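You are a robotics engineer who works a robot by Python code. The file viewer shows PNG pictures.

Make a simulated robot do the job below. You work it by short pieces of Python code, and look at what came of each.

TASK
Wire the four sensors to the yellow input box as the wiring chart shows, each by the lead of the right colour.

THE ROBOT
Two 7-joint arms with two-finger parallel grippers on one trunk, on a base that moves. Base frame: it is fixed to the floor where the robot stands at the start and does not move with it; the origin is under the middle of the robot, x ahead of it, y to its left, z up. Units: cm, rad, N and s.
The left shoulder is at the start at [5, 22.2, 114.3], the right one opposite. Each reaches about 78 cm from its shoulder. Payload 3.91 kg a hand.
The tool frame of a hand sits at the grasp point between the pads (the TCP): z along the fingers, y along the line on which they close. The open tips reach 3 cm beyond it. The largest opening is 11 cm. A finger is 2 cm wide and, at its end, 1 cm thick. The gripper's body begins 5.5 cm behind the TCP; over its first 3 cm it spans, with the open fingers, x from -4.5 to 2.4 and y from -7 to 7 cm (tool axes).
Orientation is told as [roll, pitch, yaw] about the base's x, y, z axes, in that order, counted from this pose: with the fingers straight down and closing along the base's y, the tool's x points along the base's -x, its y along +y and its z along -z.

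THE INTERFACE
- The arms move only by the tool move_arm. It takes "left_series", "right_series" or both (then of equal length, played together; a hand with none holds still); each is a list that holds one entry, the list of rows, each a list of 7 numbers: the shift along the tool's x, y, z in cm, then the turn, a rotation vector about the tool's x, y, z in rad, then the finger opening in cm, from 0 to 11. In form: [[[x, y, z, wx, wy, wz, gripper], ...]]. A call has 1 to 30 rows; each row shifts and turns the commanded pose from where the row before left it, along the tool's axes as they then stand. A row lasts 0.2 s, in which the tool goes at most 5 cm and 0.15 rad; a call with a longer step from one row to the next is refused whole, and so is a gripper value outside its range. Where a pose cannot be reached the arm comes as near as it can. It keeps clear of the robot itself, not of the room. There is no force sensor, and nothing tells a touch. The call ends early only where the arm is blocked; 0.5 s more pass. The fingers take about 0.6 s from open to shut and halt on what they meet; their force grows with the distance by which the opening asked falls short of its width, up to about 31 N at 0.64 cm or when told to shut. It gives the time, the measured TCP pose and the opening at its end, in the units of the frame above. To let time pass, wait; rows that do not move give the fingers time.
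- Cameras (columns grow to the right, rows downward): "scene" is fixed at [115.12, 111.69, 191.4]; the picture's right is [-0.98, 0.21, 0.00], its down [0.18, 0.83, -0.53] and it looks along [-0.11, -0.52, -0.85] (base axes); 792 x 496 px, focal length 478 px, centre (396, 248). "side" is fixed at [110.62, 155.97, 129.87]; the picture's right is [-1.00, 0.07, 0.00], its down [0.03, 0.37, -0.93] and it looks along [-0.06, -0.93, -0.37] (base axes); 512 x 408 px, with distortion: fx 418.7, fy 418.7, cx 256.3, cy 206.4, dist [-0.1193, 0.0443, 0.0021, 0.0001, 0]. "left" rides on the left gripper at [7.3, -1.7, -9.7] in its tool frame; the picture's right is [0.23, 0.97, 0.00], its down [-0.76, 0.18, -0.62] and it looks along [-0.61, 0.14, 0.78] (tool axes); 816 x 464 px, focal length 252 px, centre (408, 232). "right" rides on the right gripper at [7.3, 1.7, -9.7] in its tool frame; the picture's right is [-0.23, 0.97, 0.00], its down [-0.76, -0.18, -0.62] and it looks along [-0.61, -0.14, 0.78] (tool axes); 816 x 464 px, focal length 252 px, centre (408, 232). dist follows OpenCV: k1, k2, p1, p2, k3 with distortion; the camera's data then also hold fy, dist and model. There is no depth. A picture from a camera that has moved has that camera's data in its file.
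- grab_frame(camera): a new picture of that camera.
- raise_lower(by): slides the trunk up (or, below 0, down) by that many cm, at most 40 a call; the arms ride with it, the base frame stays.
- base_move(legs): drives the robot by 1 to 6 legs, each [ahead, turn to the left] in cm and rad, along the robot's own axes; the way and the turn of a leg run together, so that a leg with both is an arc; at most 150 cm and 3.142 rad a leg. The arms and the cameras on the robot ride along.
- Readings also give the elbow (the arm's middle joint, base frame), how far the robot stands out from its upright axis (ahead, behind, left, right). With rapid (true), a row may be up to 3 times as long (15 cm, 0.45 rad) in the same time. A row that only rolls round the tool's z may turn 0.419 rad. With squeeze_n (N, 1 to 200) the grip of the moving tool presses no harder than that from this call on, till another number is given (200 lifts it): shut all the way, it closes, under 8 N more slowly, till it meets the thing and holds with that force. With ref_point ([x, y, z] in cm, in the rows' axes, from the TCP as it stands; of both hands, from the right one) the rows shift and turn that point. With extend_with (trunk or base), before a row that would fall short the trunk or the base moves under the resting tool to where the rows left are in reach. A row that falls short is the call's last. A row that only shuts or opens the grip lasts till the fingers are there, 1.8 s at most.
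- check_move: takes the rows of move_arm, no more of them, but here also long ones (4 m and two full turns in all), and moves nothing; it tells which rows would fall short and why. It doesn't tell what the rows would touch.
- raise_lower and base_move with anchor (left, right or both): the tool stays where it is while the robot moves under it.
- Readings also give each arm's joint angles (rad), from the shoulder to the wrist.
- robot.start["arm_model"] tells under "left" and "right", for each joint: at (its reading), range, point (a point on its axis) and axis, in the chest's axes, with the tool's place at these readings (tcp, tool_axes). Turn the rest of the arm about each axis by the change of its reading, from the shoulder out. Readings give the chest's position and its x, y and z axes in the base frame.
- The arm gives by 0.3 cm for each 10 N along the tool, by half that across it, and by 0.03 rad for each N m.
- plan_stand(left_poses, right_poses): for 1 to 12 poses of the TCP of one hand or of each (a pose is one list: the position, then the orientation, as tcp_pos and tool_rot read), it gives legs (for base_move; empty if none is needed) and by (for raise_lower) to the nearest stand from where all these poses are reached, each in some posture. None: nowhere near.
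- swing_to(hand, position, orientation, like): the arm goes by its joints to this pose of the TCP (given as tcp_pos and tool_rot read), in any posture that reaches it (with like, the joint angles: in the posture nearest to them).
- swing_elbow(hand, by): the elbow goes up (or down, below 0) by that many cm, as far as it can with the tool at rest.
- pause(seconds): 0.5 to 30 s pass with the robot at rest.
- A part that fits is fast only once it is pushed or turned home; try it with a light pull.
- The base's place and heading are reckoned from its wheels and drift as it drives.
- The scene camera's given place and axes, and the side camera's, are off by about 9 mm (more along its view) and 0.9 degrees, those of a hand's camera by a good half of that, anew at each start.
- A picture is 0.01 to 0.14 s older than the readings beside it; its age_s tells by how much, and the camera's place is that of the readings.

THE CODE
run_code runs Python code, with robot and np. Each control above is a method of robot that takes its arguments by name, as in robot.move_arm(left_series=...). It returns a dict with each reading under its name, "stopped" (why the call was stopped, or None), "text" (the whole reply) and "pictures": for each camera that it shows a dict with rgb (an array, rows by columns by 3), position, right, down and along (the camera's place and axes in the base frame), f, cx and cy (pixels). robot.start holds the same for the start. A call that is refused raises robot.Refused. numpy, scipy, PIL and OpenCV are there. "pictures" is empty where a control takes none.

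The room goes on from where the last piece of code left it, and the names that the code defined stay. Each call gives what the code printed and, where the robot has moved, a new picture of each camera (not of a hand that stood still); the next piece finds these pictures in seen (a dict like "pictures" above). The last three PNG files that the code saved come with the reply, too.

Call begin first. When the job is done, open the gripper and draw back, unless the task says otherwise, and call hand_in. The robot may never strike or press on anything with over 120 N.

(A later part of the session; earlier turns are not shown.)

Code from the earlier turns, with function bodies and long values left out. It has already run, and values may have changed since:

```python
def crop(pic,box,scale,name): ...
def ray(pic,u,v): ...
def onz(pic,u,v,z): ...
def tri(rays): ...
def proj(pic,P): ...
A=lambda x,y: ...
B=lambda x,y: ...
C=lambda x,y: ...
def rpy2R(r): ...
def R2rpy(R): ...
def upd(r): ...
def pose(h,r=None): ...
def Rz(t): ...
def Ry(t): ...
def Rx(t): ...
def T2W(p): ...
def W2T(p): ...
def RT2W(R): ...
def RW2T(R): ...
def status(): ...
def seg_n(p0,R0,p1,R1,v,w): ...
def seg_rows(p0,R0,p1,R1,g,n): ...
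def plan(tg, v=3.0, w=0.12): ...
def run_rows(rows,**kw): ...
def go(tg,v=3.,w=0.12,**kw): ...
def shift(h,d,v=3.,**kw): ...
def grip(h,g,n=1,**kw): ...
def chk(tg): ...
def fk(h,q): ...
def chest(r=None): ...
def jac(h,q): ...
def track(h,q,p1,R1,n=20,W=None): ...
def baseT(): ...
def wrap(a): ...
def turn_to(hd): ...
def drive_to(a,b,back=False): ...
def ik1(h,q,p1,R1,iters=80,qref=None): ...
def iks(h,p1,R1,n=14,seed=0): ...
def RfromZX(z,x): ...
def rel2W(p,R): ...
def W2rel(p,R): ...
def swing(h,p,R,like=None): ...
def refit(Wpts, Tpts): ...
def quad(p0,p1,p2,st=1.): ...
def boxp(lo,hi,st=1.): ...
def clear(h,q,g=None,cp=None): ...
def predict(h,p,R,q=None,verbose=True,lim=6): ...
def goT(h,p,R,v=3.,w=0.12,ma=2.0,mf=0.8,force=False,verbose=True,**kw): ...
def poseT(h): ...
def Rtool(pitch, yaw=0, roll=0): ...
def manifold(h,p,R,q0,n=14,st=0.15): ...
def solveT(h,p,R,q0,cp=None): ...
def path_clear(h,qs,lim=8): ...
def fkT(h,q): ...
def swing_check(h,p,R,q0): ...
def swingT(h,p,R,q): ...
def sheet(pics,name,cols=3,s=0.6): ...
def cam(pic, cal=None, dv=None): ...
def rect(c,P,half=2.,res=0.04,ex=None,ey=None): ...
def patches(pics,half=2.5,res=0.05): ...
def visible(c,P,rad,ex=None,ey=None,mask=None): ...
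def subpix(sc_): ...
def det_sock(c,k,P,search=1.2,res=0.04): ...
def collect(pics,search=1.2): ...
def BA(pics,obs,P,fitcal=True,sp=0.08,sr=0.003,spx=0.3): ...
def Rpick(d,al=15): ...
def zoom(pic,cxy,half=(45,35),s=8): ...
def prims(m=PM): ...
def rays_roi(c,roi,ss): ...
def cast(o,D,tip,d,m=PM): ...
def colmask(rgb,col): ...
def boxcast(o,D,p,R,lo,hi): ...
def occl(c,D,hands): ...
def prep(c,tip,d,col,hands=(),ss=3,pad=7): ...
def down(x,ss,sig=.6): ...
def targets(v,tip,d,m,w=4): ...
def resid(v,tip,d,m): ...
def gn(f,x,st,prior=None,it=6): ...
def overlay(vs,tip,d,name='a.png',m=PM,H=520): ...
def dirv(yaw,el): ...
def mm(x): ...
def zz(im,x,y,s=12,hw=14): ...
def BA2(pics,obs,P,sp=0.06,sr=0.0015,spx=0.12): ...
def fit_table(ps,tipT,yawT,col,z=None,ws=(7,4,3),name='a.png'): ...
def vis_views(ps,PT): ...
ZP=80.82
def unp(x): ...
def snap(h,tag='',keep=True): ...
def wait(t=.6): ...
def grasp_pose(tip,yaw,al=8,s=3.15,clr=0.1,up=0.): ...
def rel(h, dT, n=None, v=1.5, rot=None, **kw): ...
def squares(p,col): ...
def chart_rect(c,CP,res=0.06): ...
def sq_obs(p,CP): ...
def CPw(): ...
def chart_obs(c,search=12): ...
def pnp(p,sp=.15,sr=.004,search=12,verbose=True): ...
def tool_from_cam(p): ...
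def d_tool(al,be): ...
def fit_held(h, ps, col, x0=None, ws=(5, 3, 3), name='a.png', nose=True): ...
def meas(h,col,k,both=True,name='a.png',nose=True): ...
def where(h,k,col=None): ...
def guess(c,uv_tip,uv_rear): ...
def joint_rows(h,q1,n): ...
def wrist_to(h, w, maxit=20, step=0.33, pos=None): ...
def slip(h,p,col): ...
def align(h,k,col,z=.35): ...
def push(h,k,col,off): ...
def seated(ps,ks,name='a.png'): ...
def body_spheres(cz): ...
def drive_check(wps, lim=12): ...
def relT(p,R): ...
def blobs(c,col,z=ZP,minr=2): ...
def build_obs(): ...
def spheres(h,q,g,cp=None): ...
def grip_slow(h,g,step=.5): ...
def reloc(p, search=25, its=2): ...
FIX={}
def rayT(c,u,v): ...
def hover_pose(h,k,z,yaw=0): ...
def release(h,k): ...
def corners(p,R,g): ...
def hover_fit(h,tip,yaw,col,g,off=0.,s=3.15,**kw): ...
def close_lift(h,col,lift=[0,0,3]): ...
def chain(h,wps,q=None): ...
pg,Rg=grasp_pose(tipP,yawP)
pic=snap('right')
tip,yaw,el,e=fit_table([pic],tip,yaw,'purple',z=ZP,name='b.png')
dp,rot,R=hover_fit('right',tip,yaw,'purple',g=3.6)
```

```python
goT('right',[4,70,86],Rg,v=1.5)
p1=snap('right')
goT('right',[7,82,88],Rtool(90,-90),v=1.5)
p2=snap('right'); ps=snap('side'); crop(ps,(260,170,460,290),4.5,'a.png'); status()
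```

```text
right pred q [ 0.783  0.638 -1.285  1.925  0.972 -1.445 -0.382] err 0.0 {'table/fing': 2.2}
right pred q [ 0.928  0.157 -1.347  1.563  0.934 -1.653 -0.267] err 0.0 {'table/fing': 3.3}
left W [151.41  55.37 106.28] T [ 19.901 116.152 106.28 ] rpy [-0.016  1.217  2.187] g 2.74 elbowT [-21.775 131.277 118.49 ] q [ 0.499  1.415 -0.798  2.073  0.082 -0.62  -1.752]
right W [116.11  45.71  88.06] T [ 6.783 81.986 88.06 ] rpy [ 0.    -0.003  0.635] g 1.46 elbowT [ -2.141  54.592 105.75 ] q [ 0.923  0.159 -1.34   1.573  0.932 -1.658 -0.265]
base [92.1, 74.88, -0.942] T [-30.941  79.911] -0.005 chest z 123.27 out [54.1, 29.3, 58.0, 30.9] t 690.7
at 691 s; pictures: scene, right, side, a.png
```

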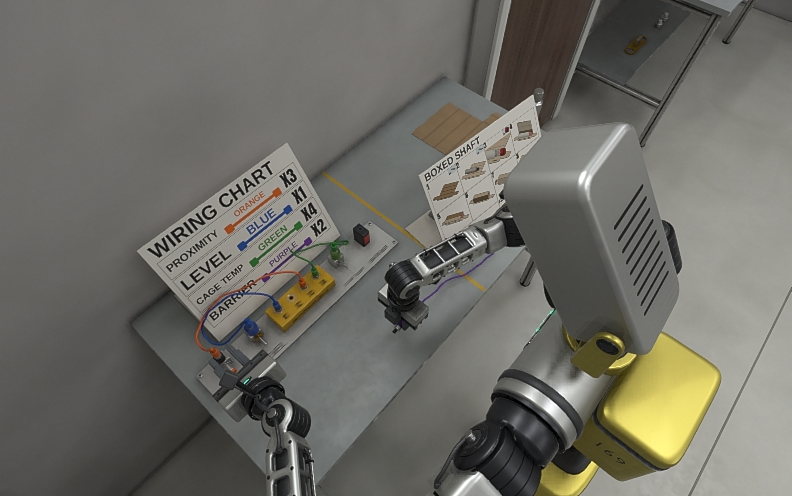

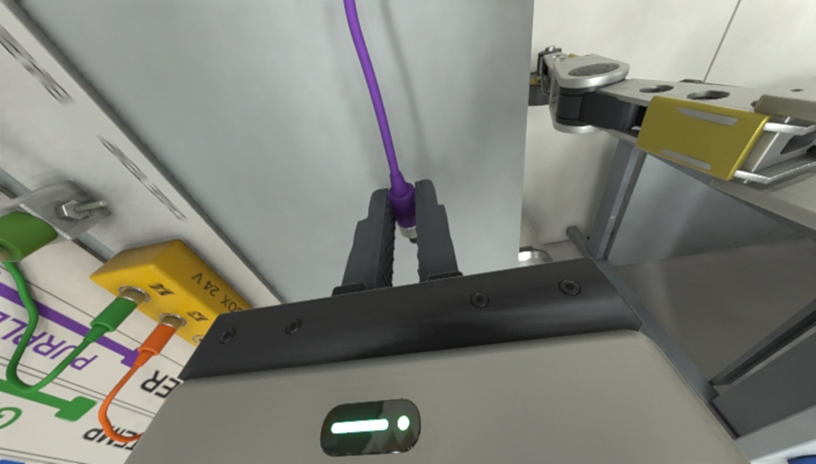

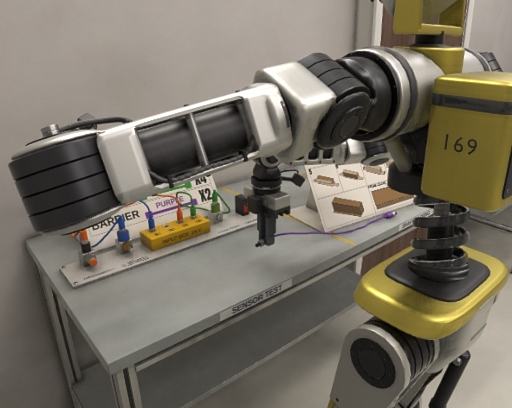

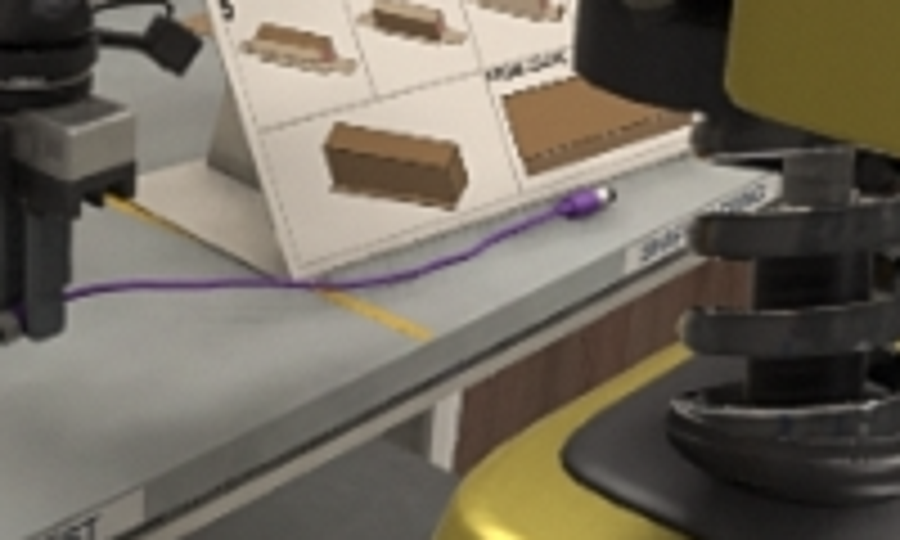

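```python
q=chain('right',[([8,91,95],Rtool(75,-90)),([9,94,106],Rtool(60,-90)),([10,95,114],Rtool(45,-70)),([12,93,116],Rtool(25,-20))])
print()
q=chain('right',[([8,91,95],Rtool(95,-80)),([9,94,106],Rtool(80,-50,30)),([10,95,114],Rtool(50,-10,30)),([12,93,116],Rtool(25,10))])
print()
q=chain('right',[([8,91,95],Rtool(110,-90)),([9,96,104],Rtool(120,-90)),([10,99,110],Rtool(130,-90))])
```

```text
right pred q [ 1.139 -0.317 -1.368  1.067  0.979 -1.904 -0.267] err 0.0 {'table/fing': 5.8}
right pred q [ 1.548 -0.401 -1.574  0.625  1.363 -2.007 -0.376] err 10.7 {}
right pred q [ 1.848 -0.401 -1.848  0.61   1.552 -2.007 -0.746] err 15.78 {}
right pred q [ 2.021 -0.401 -1.868  1.425  1.111 -1.798 -1.002] err 2.02 {}

right pred q [ 1.062 -0.098 -1.278  1.366  1.029 -1.686 -0.412] err 0.0 {'table/fing': 5.8}
right pred q [ 1.346 -0.346 -1.247  1.154  1.062 -1.95  -0.377] err 0.0 {}
right pred q [ 1.619 -0.324 -1.434  1.432  0.911 -1.901 -0.846] err 0.0 {}
right pred q [ 1.812 -0.116 -1.713  1.828  0.653 -1.617 -1.303] err 0.0 {}

right pred q [ 0.944  0.038 -1.184  1.538  1.005 -1.505 -0.282] err 0.0 {'table/fing': 5.8}
right pred q [ 1.048 -0.08  -1.054  1.49   1.085 -1.501 -0.261] err 0.0 {}
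right pred q [ 1.098 -0.143 -0.951  1.441  1.131 -1.434 -0.282] err 0.0 {}
at 691 s; pictures: none, as the robot has not moved
```

```python
goT('left',[24,124,112],Rtool(20,0))
goT('right',[8,91,94],Rtool(110,-90),v=1.5)
goT('right',[11,99,100],Rtool(122,-90),v=1.5)
goT('right',[14,104,106],Rtool(132,-90),v=1.5)
ps=snap('side'); crop(ps,(260,170,460,290),4.5,'a.png'); status()
```

```text
left pred q [ 0.734  1.454 -0.823  1.806  0.659 -0.425 -2.267] err 0.0 {}
right pred q [ 0.93   0.041 -1.195  1.526  0.994 -1.484 -0.293] err 0.0 {'table/fing': 5.8}
  off right [ 0.056 -0.297 -0.01 ] 0.008
right pred q [ 1.012 -0.157 -1.083  1.286  1.049 -1.361 -0.38 ] err 0.0 {}
right pred q [ 1.113 -0.301 -0.961  1.053  1.122 -1.259 -0.5  ] err 0.0 {}
left W [160.17  56.61 112.19] T [ 24.089 123.946 112.19 ] rpy [0.007 1.224 2.215] g 2.74 elbowT [-21.839 131.038 120.87 ] q [ 0.735  1.45  -0.822  1.812  0.644 -0.435 -2.251]
right W [138.26  52.98 105.86] T [ 14.04 104.14 105.86] rpy [ 0.    -0.738  0.633] g 1.46 elbowT [ -0.464  67.767 112.1  ] q [ 1.11  -0.304 -0.956  1.049  1.119 -1.257 -0.506]
base [92.1, 74.88, -0.942] T [-30.941  79.911] -0.005 chest z 123.27 out [58.3, 29.3, 57.5, 29.3] t 697.6
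at 698 s; pictures: scene, right, left, side, a.png
```

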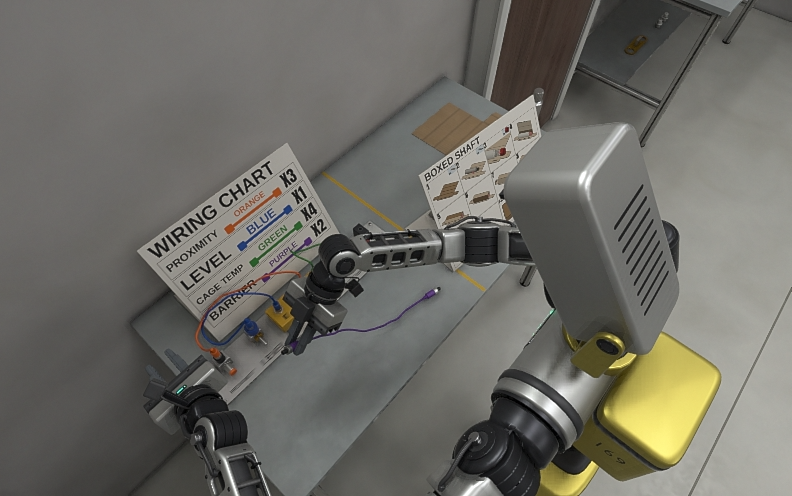

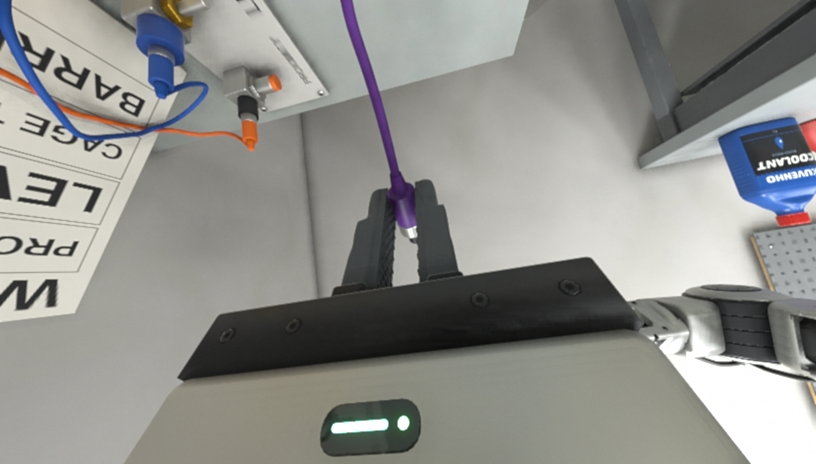

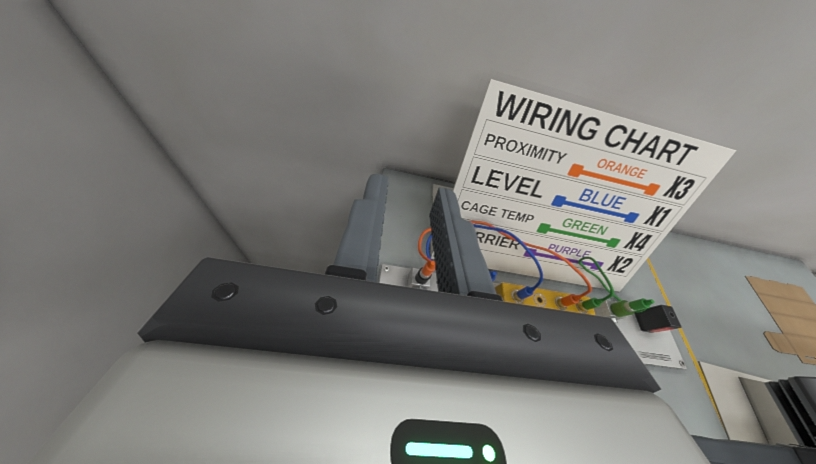

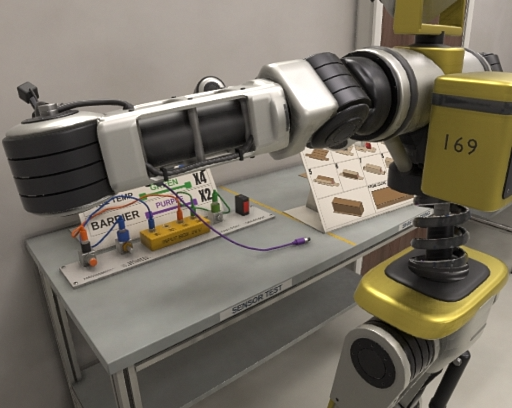

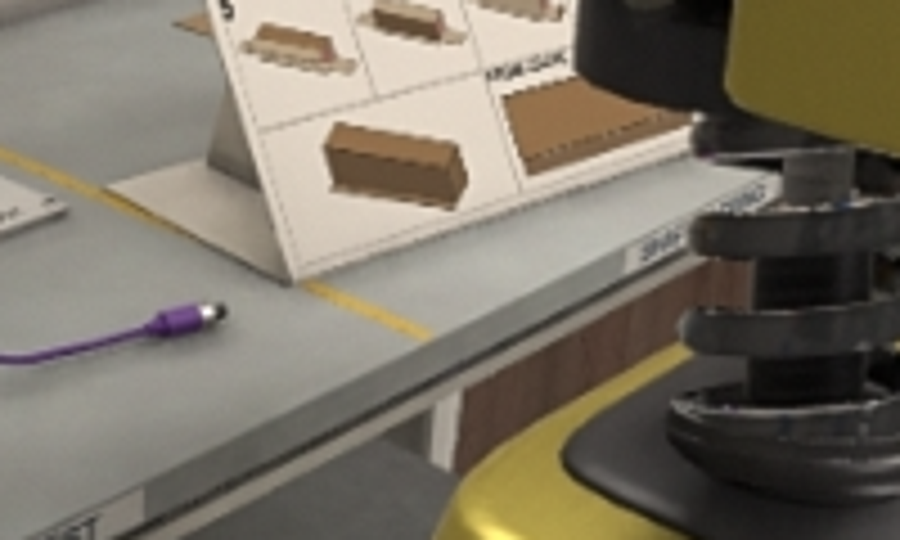

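```python
print(onz(FIX['scene'],440,289,ZP), onz(FIX['scene'],426,297,ZP))
q=chain('right',[([16,97,104],Rtool(105,-80)),([18,92,104],Rtool(70,-30,20)),([20,92,104],Rtool(35,5,10)),([24,92,102],Rtool(8,10))])
for yw in (0,5,10,15,20):
    p,R=hover_pose('right','X2',-1,yw); print(yw,end=' '); chain('right',[(p,R)],q)
print('left to barrier')
for yw in (0,-10,-20,-30):
    p,R=hover_pose('left','barrier',-1,yw); print(yw,end=' '); chain('left',[([22,90,102],Rtool(8,0)),(p,R)])
```

```text
[ 7.18  66.779 80.82 ] [ 8.441 71.001 80.82 ]
right pred q [ 1.306 -0.338 -1.072  0.818  1.147 -1.598 -0.703] err 0.0 {}
right pred q [ 1.419 -0.327 -1.385  0.938  0.968 -1.73  -1.078] err 0.0 {}
right pred q [ 1.487 -0.103 -1.762  1.477  0.528 -1.41  -1.278] err 0.0 {}
right pred q [ 1.434 -0.149 -2.069  1.347 -0.008 -1.322 -1.095] err 0.0 {}
0 right pred q [ 0.141 -0.401 -0.661  0.035  0.571  1.931 -1.083] err 36.07 {'table/fing': -0.5, 'table/cam': 1.8, 'box/fing': 2.4, 'box/body': 2.0, 'sensors/fing': 1.9, 'sensors/body': 2.0, 'bench/fing': 2.2}
5 right pred q [-1.152  0.799 -0.466  1.235  0.852  1.107 -1.683] err 87.33 {'table/body': 5.5, 'box/fing': 3.4, 'box/body': 4.2, 'sensors/body': 5.2}
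10 right pred q [ 0.908 -0.401 -2.162  0.409 -0.358 -0.832 -0.816] err 5.28 {'table/fing': 2.9, 'table/body': 0.9, 'box/fing': -0.3, 'box/body': 2.8, 'sensors/fing': 5.5, 'sensors/body': 2.7}
15 right pred q [-0.135 -0.401 -2.266  0.035 -0.768  0.356 -0.196] err 79.96 {'table/fing': 1.2, 'table/wrist': -4.0, 'box/fing': 2.8, 'box/body': 3.7, 'sensors/body': 4.5}
20 right pred q [ 1.019 -0.375 -2.222  0.335 -0.431 -0.752 -0.753] err 5.83 {'table/body': 3.6, 'box/fing': 1.4, 'box/body': 2.1, 'sensors/body': 4.4}
left to barrier
0 left pred q [ 0.537  0.5   -1.015  1.929 -0.594 -1.126 -1.853] err 0.0 {'other/': -4.4}
left pred q [ 0.702 -0.18  -1.125  0.434 -1.022 -0.962 -1.244] err 18.49 {'table/fing': -0.0, 'table/body': -0.8, 'chart/fing': 4.8, 'box/fing': -0.9, 'box/body': 3.0, 'sensors/fing': 1.6, 'sensors/body': 0.7, 'other/': -2.9}
-10 left pred q [ 0.537  0.5   -1.015  1.929 -0.594 -1.126 -1.853] err 0.0 {'other/': -4.4}
left pred q [ 0.782 -0.299 -1.248  0.475 -1.187 -0.703 -1.041] err 0.0 {'table/body': 4.7, 'sensors/fing': 0.4, 'sensors/body': 3.3, 'other/': -3.0}
-20 left pred q [ 0.537  0.5   -1.015  1.929 -0.594 -1.126 -1.853] err 0.0 {'other/': -4.4}
left pred q [ 0.763 -0.163 -1.23   0.642 -1.286 -0.532 -1.009] err 0.0 {'table/body': 4.7, 'sensors/fing': 0.5, 'sensors/body': 1.8, 'other/': -3.1}
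-30 left pred q [ 0.537  0.5   -1.015  1.929 -0.594 -1.126 -1.853] err 0.0 {'other/': -4.4}
left pred q [ 0.769 -0.086 -1.201  0.68  -1.603 -0.35  -0.732] err 0.0 {'table/body': 4.7, 'box/body': 5.0, 'sensors/fing': 0.5, 'sensors/body': 0.8, 'other/': -3.1}
at 698 s; pictures: none, as the robot has not moved
```

```python
def reach(h,q,wps,sh):
    for p,R in wps:
        pr,Rr=W2rel(T2W(np.array(p,float)-sh),RT2W(R)); qs=track(h,q,pr,Rr,n=12); q=qs[-1]; e=np.linalg.norm(fk(h,q)[0]-pr)
    return q,round(e,2)
for sh in ([7,0,0],[7,0,-5],[0,0,-8],[4,0,-5]):
    for yw in (0,8,15):
        p,R=hover_pose('right','X2',-1,yw)
        print(sh,yw,reach('right',q,[([26,92,102],Rtool(8,10)),(p,R)],np.array(sh)))
ps=snap('side'); pc=snap('scene')
```

```text
[7, 0, 0] 0 (array([ 0.842, -0.401, -2.174,  0.288, -0.231, -1.087, -0.948]), np.float64(12.72))
[7, 0, 0] 8 (array([ 0.957, -0.401, -2.265,  0.562, -0.217, -1.092, -0.885]), np.float64(3.25))
[7, 0, 0] 15 (array([ 1.03 , -0.363, -2.304,  0.716, -0.272, -1.057, -0.822]), np.float64(0.0))
[7, 0, -5] 0 (array([ 1.067, -0.401, -2.156,  0.705, -0.082, -1.28 , -1.024]), np.float64(3.7))
[7, 0, -5] 8 (array([ 1.145, -0.359, -2.205,  0.884, -0.119, -1.227, -0.967]), np.float64(0.0))
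[7, 0, -5] 15 (array([ 1.191, -0.283, -2.226,  0.994, -0.195, -1.157, -0.922]), np.float64(0.0))
[0, 0, -8] 0 (array([ 1.057, -0.401, -2.081,  0.276, -0.094, -0.955, -1.086]), np.float64(12.8))
[0, 0, -8] 8 (array([ 1.153, -0.401, -2.146,  0.552, -0.11 , -0.942, -1.012]), np.float64(1.97))
[0, 0, -8] 15 (array([ 1.209, -0.33 , -2.161,  0.707, -0.19 , -0.89 , -0.947]), np.float64(0.0))
[4, 0, -5] 0 (array([ 1.026, -0.401, -2.126,  0.495, -0.121, -1.13 , -1.035]), np.float64(7.44))
[4, 0, -5] 8 (array([ 1.116, -0.398, -2.2  ,  0.699, -0.131, -1.089, -0.962]), np.float64(0.0))
[4, 0, -5] 15 (array([ 1.168, -0.312, -2.215,  0.831, -0.212, -1.031, -0.909]), np.float64(0.0))
at 698 s; pictures: none, as the robot has not moved
```

```python
W=[([19,99,117],Rtool(120,-80)),([21,94,116],Rtool(95,-35,20)),([21,90,114],Rtool(75,0)),([22,86,110],Rtool(45,10,-25)),([23,80,104],Rtool(20,5,-25)),([25,74,100],Rtool(8,0,-10))]
q=chain('right',W)
print()
W=[([17,97,117],Rtool(120,-70)),([17,90,118],Rtool(100,-20)),([18,86,116],Rtool(75,10)),([20,83,110],Rtool(45,15,-25)),([22,79,104],Rtool(20,10,-25)),([25,74,100],Rtool(8,0,-10))]
q=chain('right',W)
```

```text
right pred q [ 1.586 -0.401 -0.824  0.497  1.316 -1.583 -0.867] err 1.28 {}
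right pred q [ 2.967  0.199 -1.097  0.035  1.062 -1.707 -3.002] err 77.9 {}
right pred q [ 2.967 -0.101 -0.799  0.035  1.367 -2.007 -3.002] err 63.35 {}
right pred q [ 2.967 -0.101 -0.771  0.035  1.414 -2.007 -3.002] err 66.4 {}
right pred q [ 2.967 -0.401  0.106  0.035  2.293 -1.707 -3.002] err 88.04 {}
right pred q [ 2.967  0.199  0.242  0.035  2.247 -2.007 -3.002] err 96.26 {}

right pred q [ 1.521 -0.342 -0.829  0.677  1.364 -1.688 -0.942] err 0.0 {}
right pred q [ 1.684 -0.367 -0.991  0.532  1.323 -1.986 -1.875] err 0.0 {}
right pred q [ 1.539 -0.04  -1.132  1.278  1.16  -1.852 -2.125] err 0.0 {}
right pred q [ 1.412  0.269 -1.393  1.784  0.713 -1.451 -2.368] err 0.0 {}
right pred q [ 1.202  0.404 -1.601  1.872 -0.032 -1.303 -2.037] err 0.0 {}
right pred q [ 1.011  0.419 -1.581  1.693 -0.441 -1.303 -1.612] err 0.0 {}
at 698 s; pictures: none, as the robot has not moved
```

```python
goT('right',[16,97,116],Rtool(125,-70),v=1.5); s1=snap('side')
goT('right',[15,90,117],Rtool(106,-25),v=1.5); s2=snap('side')
goT('right',[17,85,115],Rtool(75,10),v=1.5); s3=snap('side')
sheet([s['rgb'][90:290,150:370] for s in (s1,s2,s3)],'a.png',3,2.2); status()
```

```text
right pred q [ 1.419 -0.281 -0.815  0.839  1.385 -1.654 -0.886] err 0.0 {}
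right pred q [ 1.592 -0.298 -0.954  0.703  1.394 -2.007 -1.674] err 0.12 {}
right pred q [ 1.694  0.073 -1.39   1.384  1.418 -1.669 -2.024] err 0.0 {}
left W [160.22  56.61 112.11] T [ 24.118 123.986 112.11 ] rpy [0.006 1.223 2.215] g 2.74 elbowT [-21.765 131.257 120.03 ] q [ 0.695  1.447 -0.773  1.812  0.66  -0.442 -2.272]
right W [124.54  39.11 115.09] T [ 17.093  84.871 115.09 ] rpy [-0.001  0.259  2.381] g 1.47 elbowT [  3.146  56.974 127.32 ] q [ 1.707  0.075 -1.401  1.377  1.435 -1.66  -2.03 ]
base [92.1, 74.88, -0.942] T [-30.941  79.911] -0.005 chest z 123.2 out [58.2, 29.3, 57.5, 29.3] t 704.6
at 705 s; pictures: scene, right, side, a.png
```

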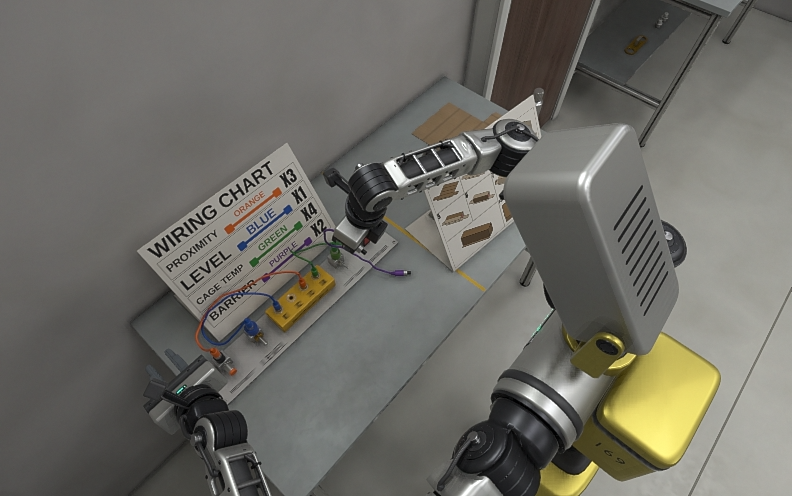

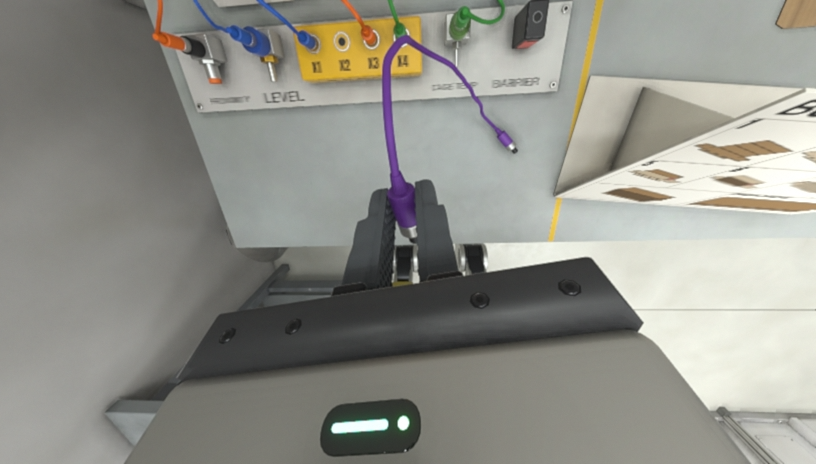

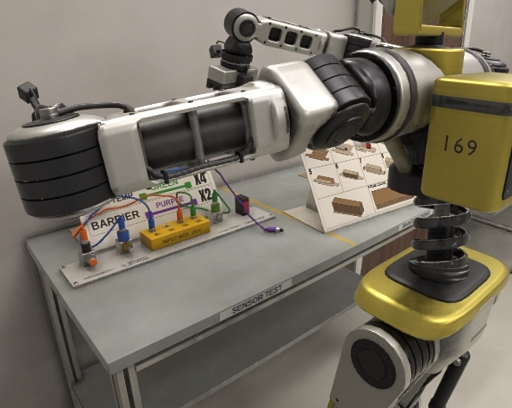

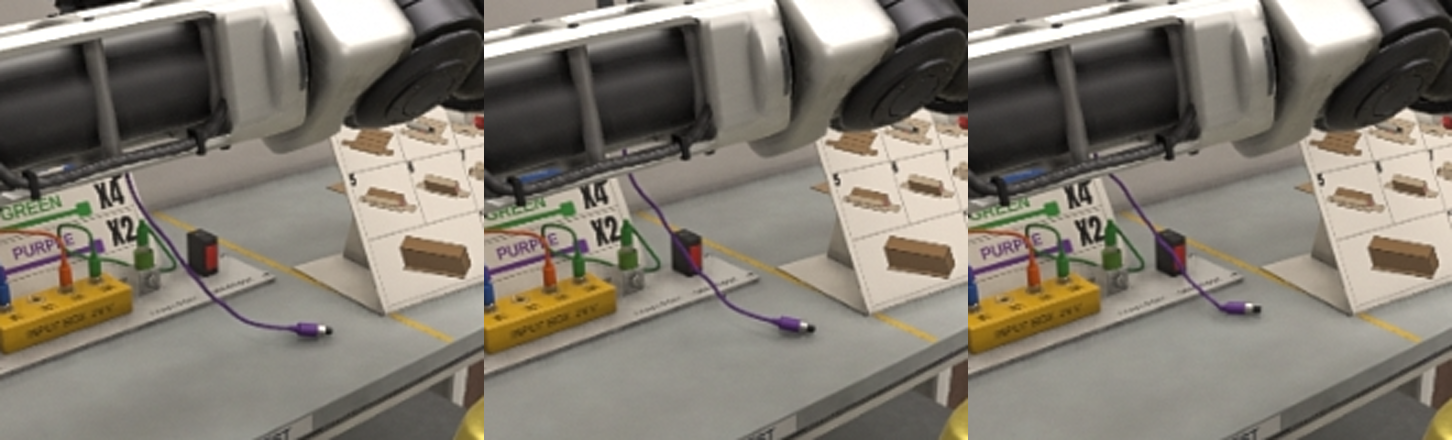

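```python
W=[([16,94,117],Rtool(60,25,-10)),([16,99,117],Rtool(45,35,-20))]
q=chain('right',W)
for p,R in W: goT('right',p,R,v=1.5,verbose=False)
pc=snap('scene'); crop(pc,(280,200,460,330),5,'a.png'); status()
```

```text
right pred q [ 1.748 -0.08  -1.429  1.381  1.271 -1.459 -2.279] err 0.0 {}
right pred q [ 1.731 -0.105 -1.498  1.455  1.056 -1.209 -2.431] err 0.0 {}
left W [160.22  56.59 112.11] T [ 24.135 123.974 112.11 ] rpy [0.006 1.224 2.212] g 2.74 elbowT [-21.539 131.277 119.99 ] q [ 0.696  1.447 -0.773  1.812  0.661 -0.442 -2.272]
right W [135.24  48.13 116.88] T [ 16.16   98.835 116.88 ] rpy [ 0.323  0.723 -2.995] g 1.47 elbowT [  2.995  62.308 127.83 ] q [ 1.731 -0.105 -1.497  1.443  1.065 -1.206 -2.442]
base [92.1, 74.87, -0.942] T [-30.933  79.905] -0.005 chest z 123.16 out [58.3, 29.3, 57.5, 29.3] t 708.4
at 709 s; pictures: scene, right, side, a.png
```

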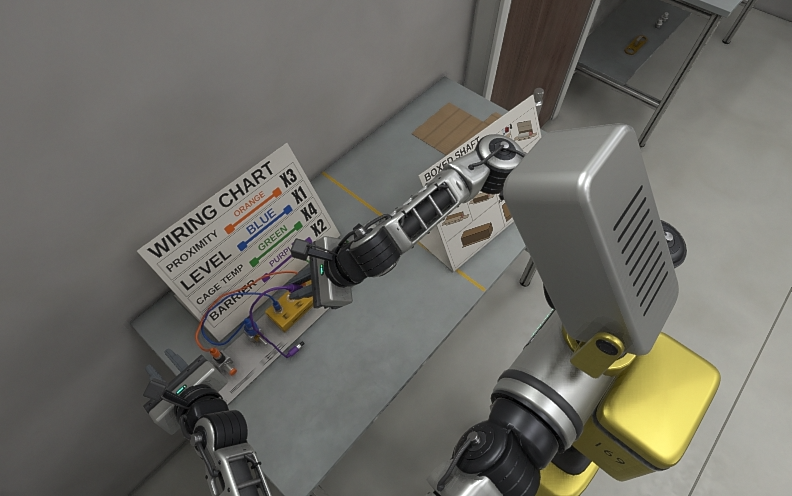

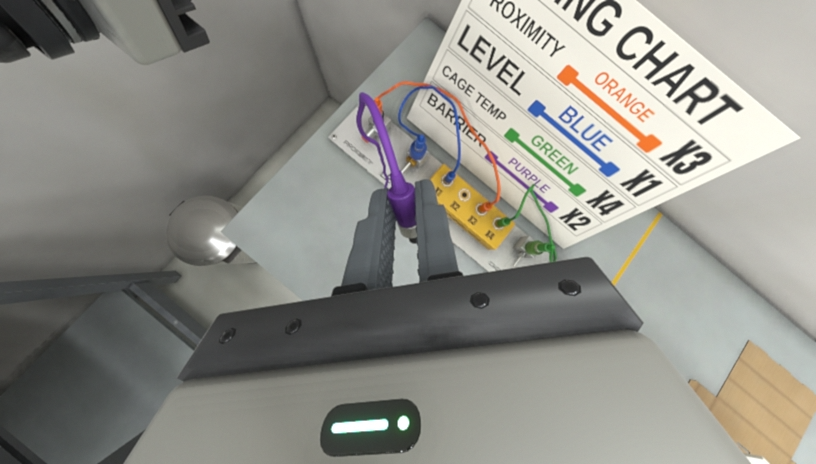

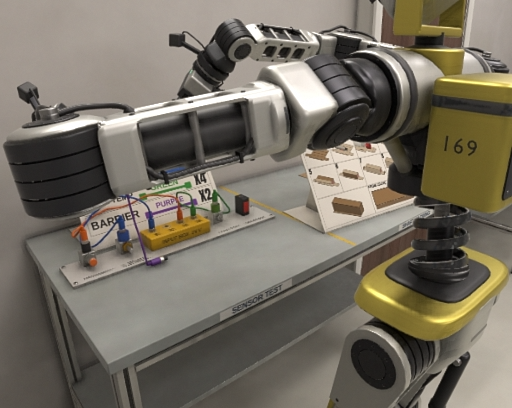

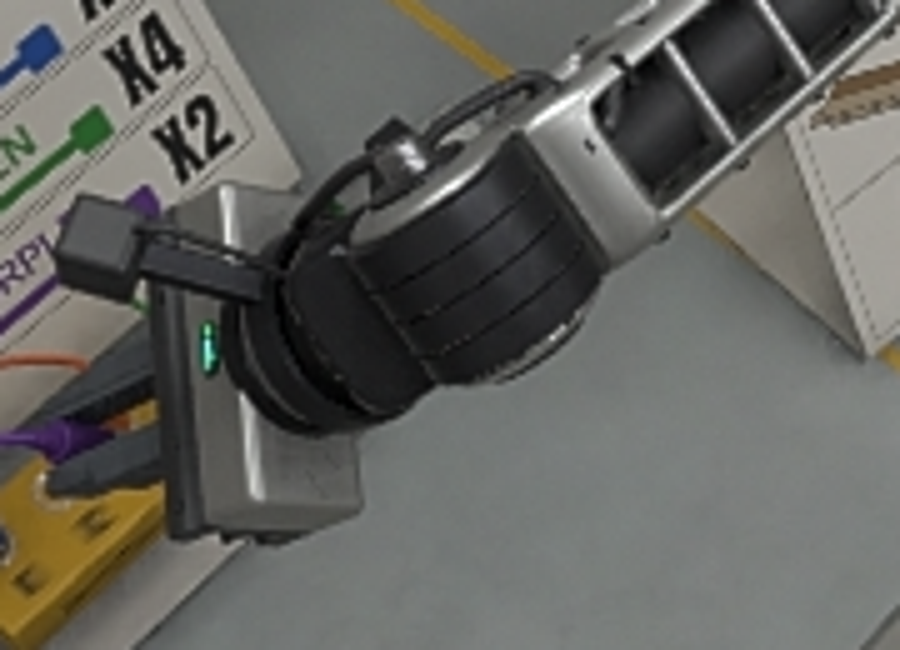

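```python
R0=Rtool(45,35,-20)
W=[([14,97,125],R0),([3,75,125],R0)]
q=chain('right',W+[([7,76.5,117],R0),([12,77,110],Rtool(30,25,-20)),([20,76,103],Rtool(12,10,-20)),([24,74,100],Rtool(8,0,-5))])
for p,R in W: goT('right',p,R,v=1.2,verbose=False)
wait(2.)
pc=snap('scene'); ps=snap('side'); sheet([pc['rgb'][200:380,310:490],ps['rgb'][130:310,180:360]],'a.png',2,3.5); status()
```

```text
right pred q [ 1.867 -0.056 -1.368  1.496  1.199 -1.333 -2.478] err 0.0 {}
right pred q [ 1.851  0.691 -1.143  2.378  1.452 -1.483 -2.352] err 0.0 {}
right pred q [ 1.654  0.676 -1.339  2.369  1.119 -1.362 -2.361] err 0.0 {}
right pred q [ 1.394  0.644 -1.552  2.34   0.392 -1.316 -2.114] err 0.0 {}
right pred q [ 1.14   0.517 -1.68   1.977 -0.293 -1.316 -1.832] err 0.0 {}
right pred q [ 1.012  0.435 -1.599  1.74  -0.444 -1.338 -1.522] err 0.0 {}
  off right [-0.182  0.286 -0.02 ] 0.003
left W [160.09  56.6  112.01] T [ 24.05  123.875 112.01 ] rpy [0.006 1.223 2.214] g 2.74 elbowT [-21.585 131.621 120.   ] q [ 0.696  1.447 -0.773  1.812  0.661 -0.442 -2.272]
right W [108.44  44.56 125.05] T [  3.168  75.125 125.05 ] rpy [ 0.336  0.726 -2.99 ] g 1.46 elbowT [ -3.154  39.973 131.19 ] q [ 1.869  0.686 -1.168  2.367  1.445 -1.47  -2.353]
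base [92.1, 74.88, -0.942] T [-30.941  79.911] -0.005 chest z 123.04 out [58.3, 29.3, 57.5, 46.4] t 718.2
at 719 s; pictures: scene, right, side, a.png
```

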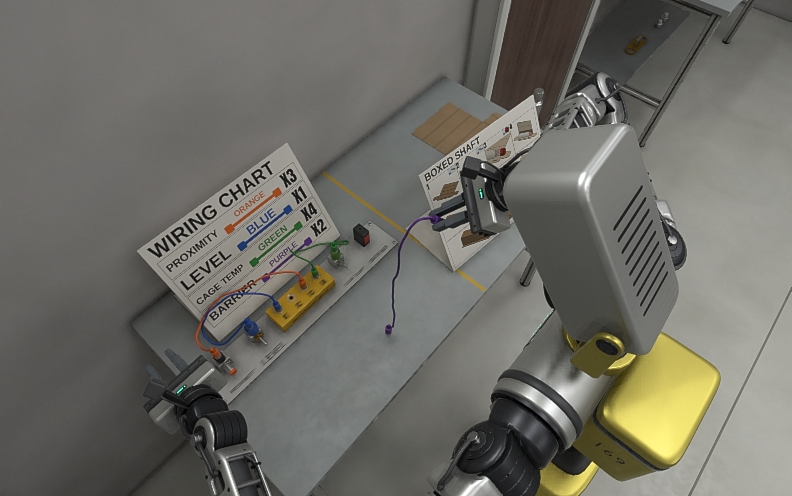

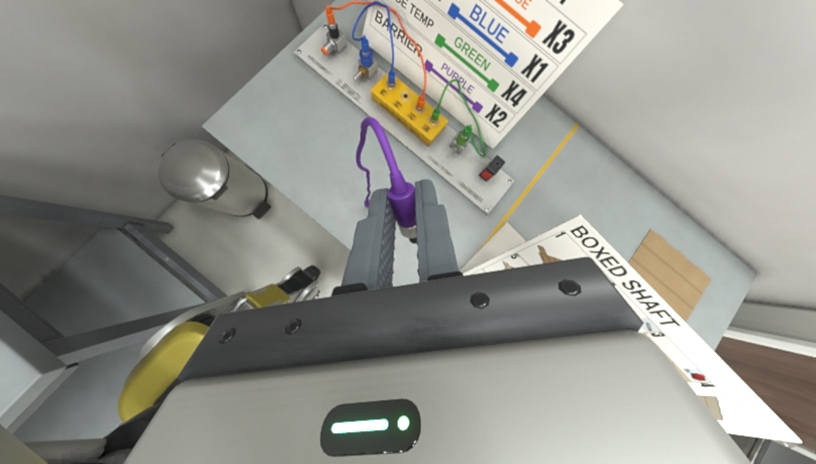

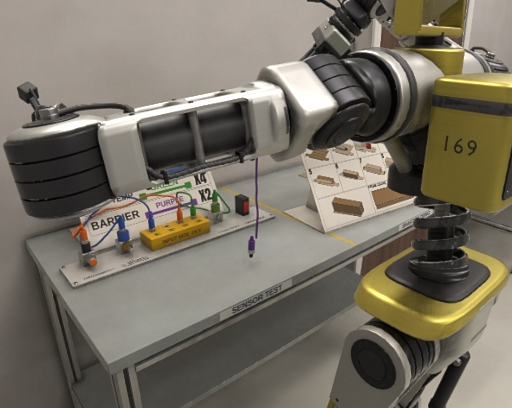

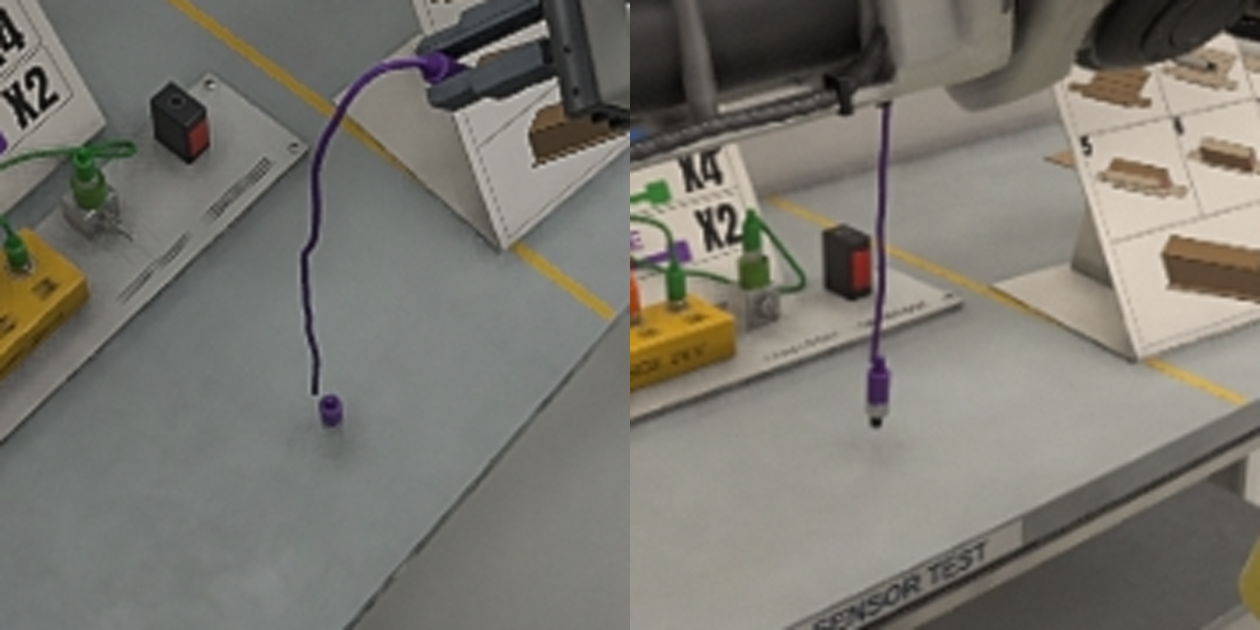

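```python
ims=[]
for i in range(4):
    pc=snap('scene',keep=False); ps=snap('side',keep=False); ims+=[pc['rgb'][290:350,365:425],ps['rgb'][210:270,222:282]]; wait(.5)
sheet(ims,'a.png',4,5)
```

```text
at 727 s; pictures: scene, side, a.png
```

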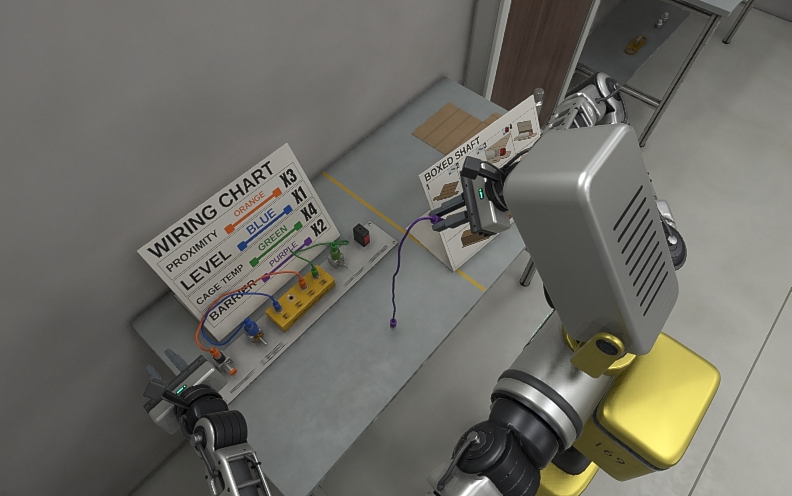

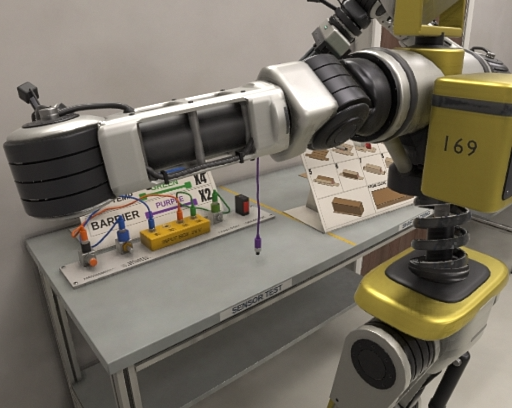

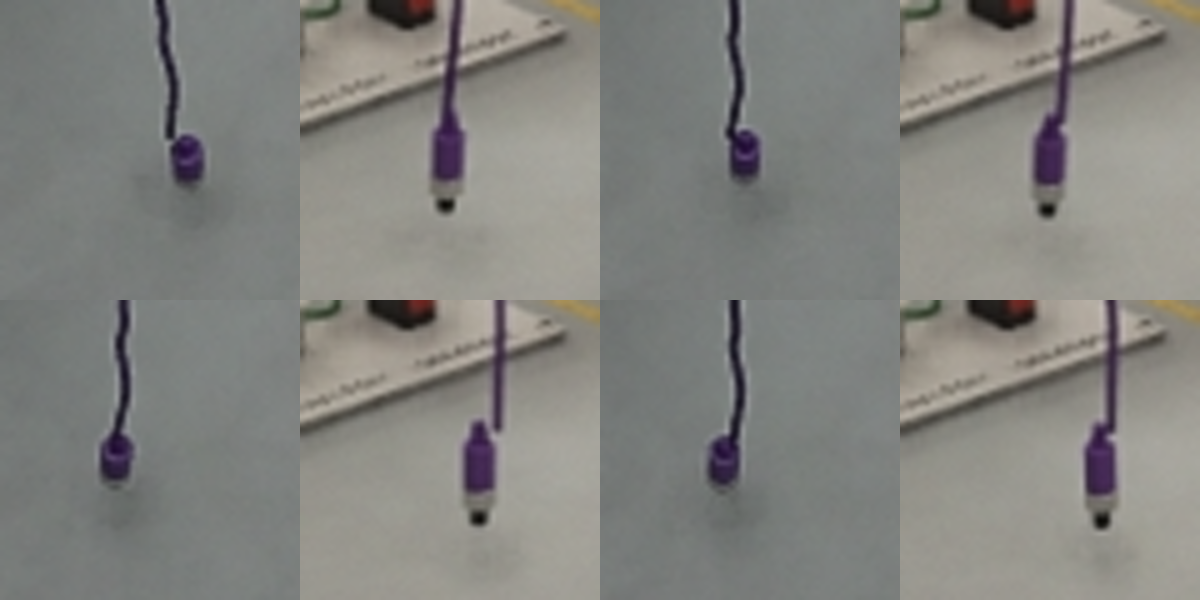

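```python
goT('right',[3,75,122.2],R0,v=.8,verbose=False)
goT('right',[8,78,117.5],R0,v=1.2,verbose=False)
goT('right',[12,79,111],Rtool(32,25,-20),v=1.5,verbose=False)
pc=snap('scene'); ps=snap('side'); sheet([pc['rgb'][200:380,310:490],ps['rgb'][130:310,180:360]],'a.png',2,3.5); status()
```

```text
left W [160.09  56.59 112.01] T [ 24.058 123.87  112.01 ] rpy [0.006 1.225 2.215] g 2.74 elbowT [-21.585 131.621 120.   ] q [ 0.696  1.447 -0.773  1.812  0.661 -0.442 -2.274]
right W [116.72  39.6  111.13] T [ 12.068  78.86  111.13 ] rpy [ 0.502  0.918 -3.041] g 1.46 elbowT [ -0.027  43.384 120.8  ] q [ 1.475  0.56  -1.555  2.293  0.501 -1.353 -2.096]
base [92.1, 74.87, -0.942] T [-30.933  79.905] -0.005 chest z 123.04 out [58.3, 29.3, 57.5, 42.0] t 732.1
at 733 s; pictures: scene, right, side, a.png
```

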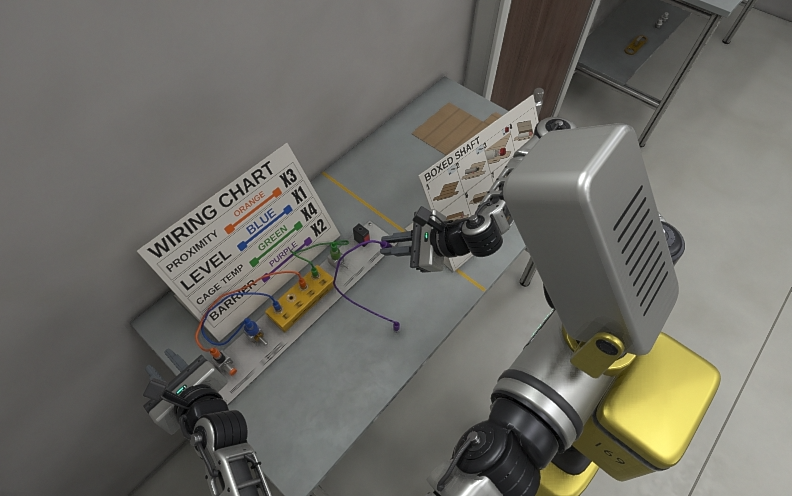

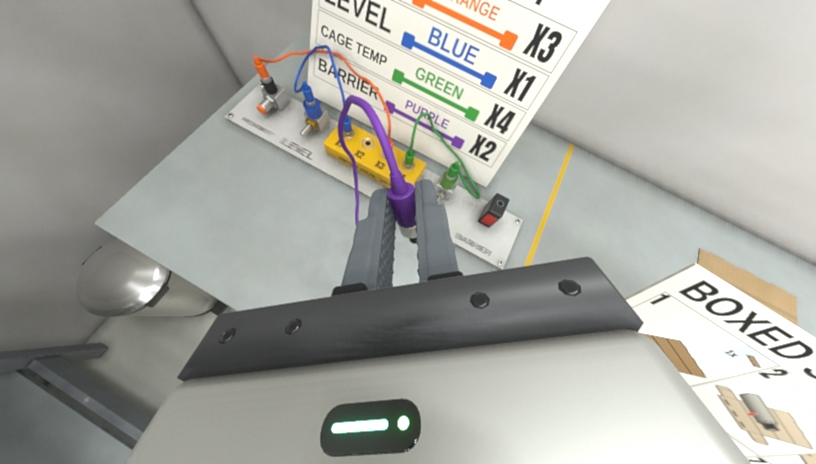

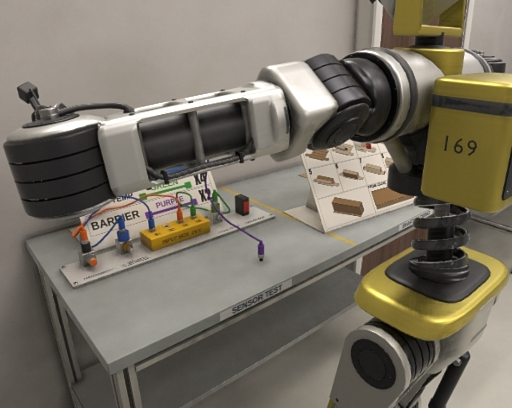

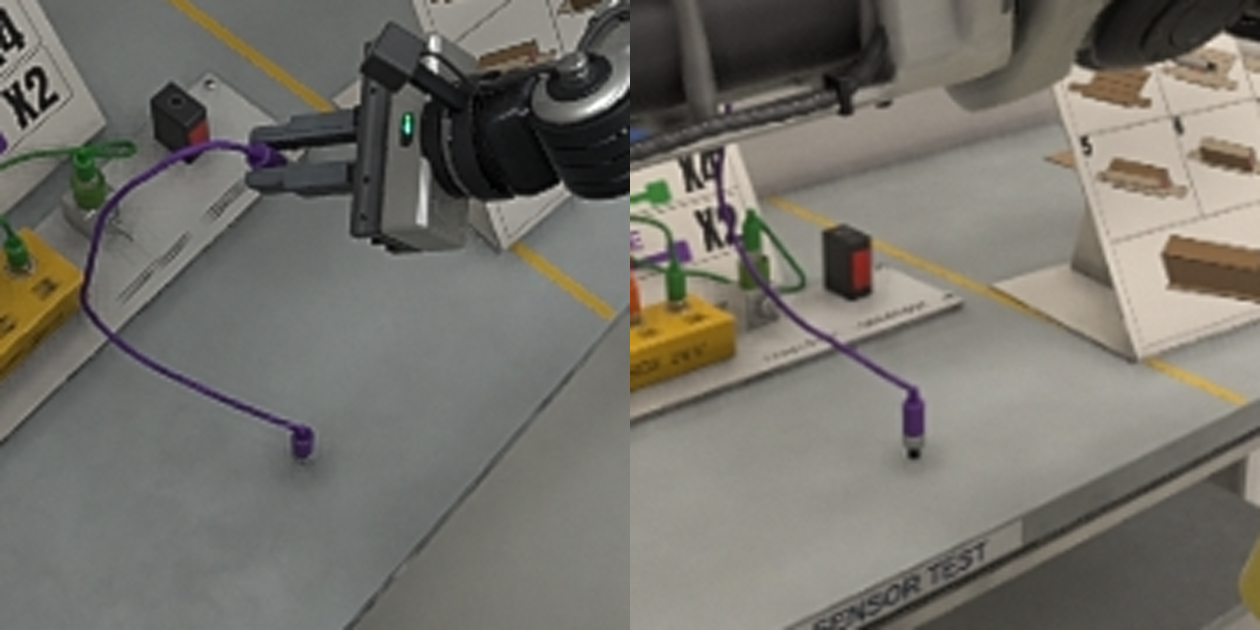

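```python
goT('right',[18,79,111],Rtool(25,20,-20),v=1.2)
pc=snap('scene'); ps=snap('side'); sheet([pc['rgb'][200:380,310:490],ps['rgb'][130:310,180:360]],'a.png',2,3.5); status()
```

```text
right pred q [ 1.434  0.522 -1.576  2.112  0.318 -1.271 -2.063] err 0.0 {}
left W [160.1  56.6 112. ] T [ 24.055 123.884 112.   ] rpy [0.007 1.225 2.214] g 2.74 elbowT [-21.585 131.621 120.   ] q [ 0.696  1.447 -0.773  1.812  0.661 -0.442 -2.272]
right W [120.34  34.88 110.93] T [ 18.015  78.982 110.93 ] rpy [ 0.635  1.017 -3.016] g 1.46 elbowT [  0.408  44.044 119.51 ] q [ 1.431  0.524 -1.58   2.112  0.312 -1.269 -2.061]
base [92.1, 74.87, -0.942] T [-30.933  79.905] -0.005 chest z 123.04 out [58.3, 29.3, 57.5, 40.9] t 734.1
at 735 s; pictures: scene, right, side, a.png
```

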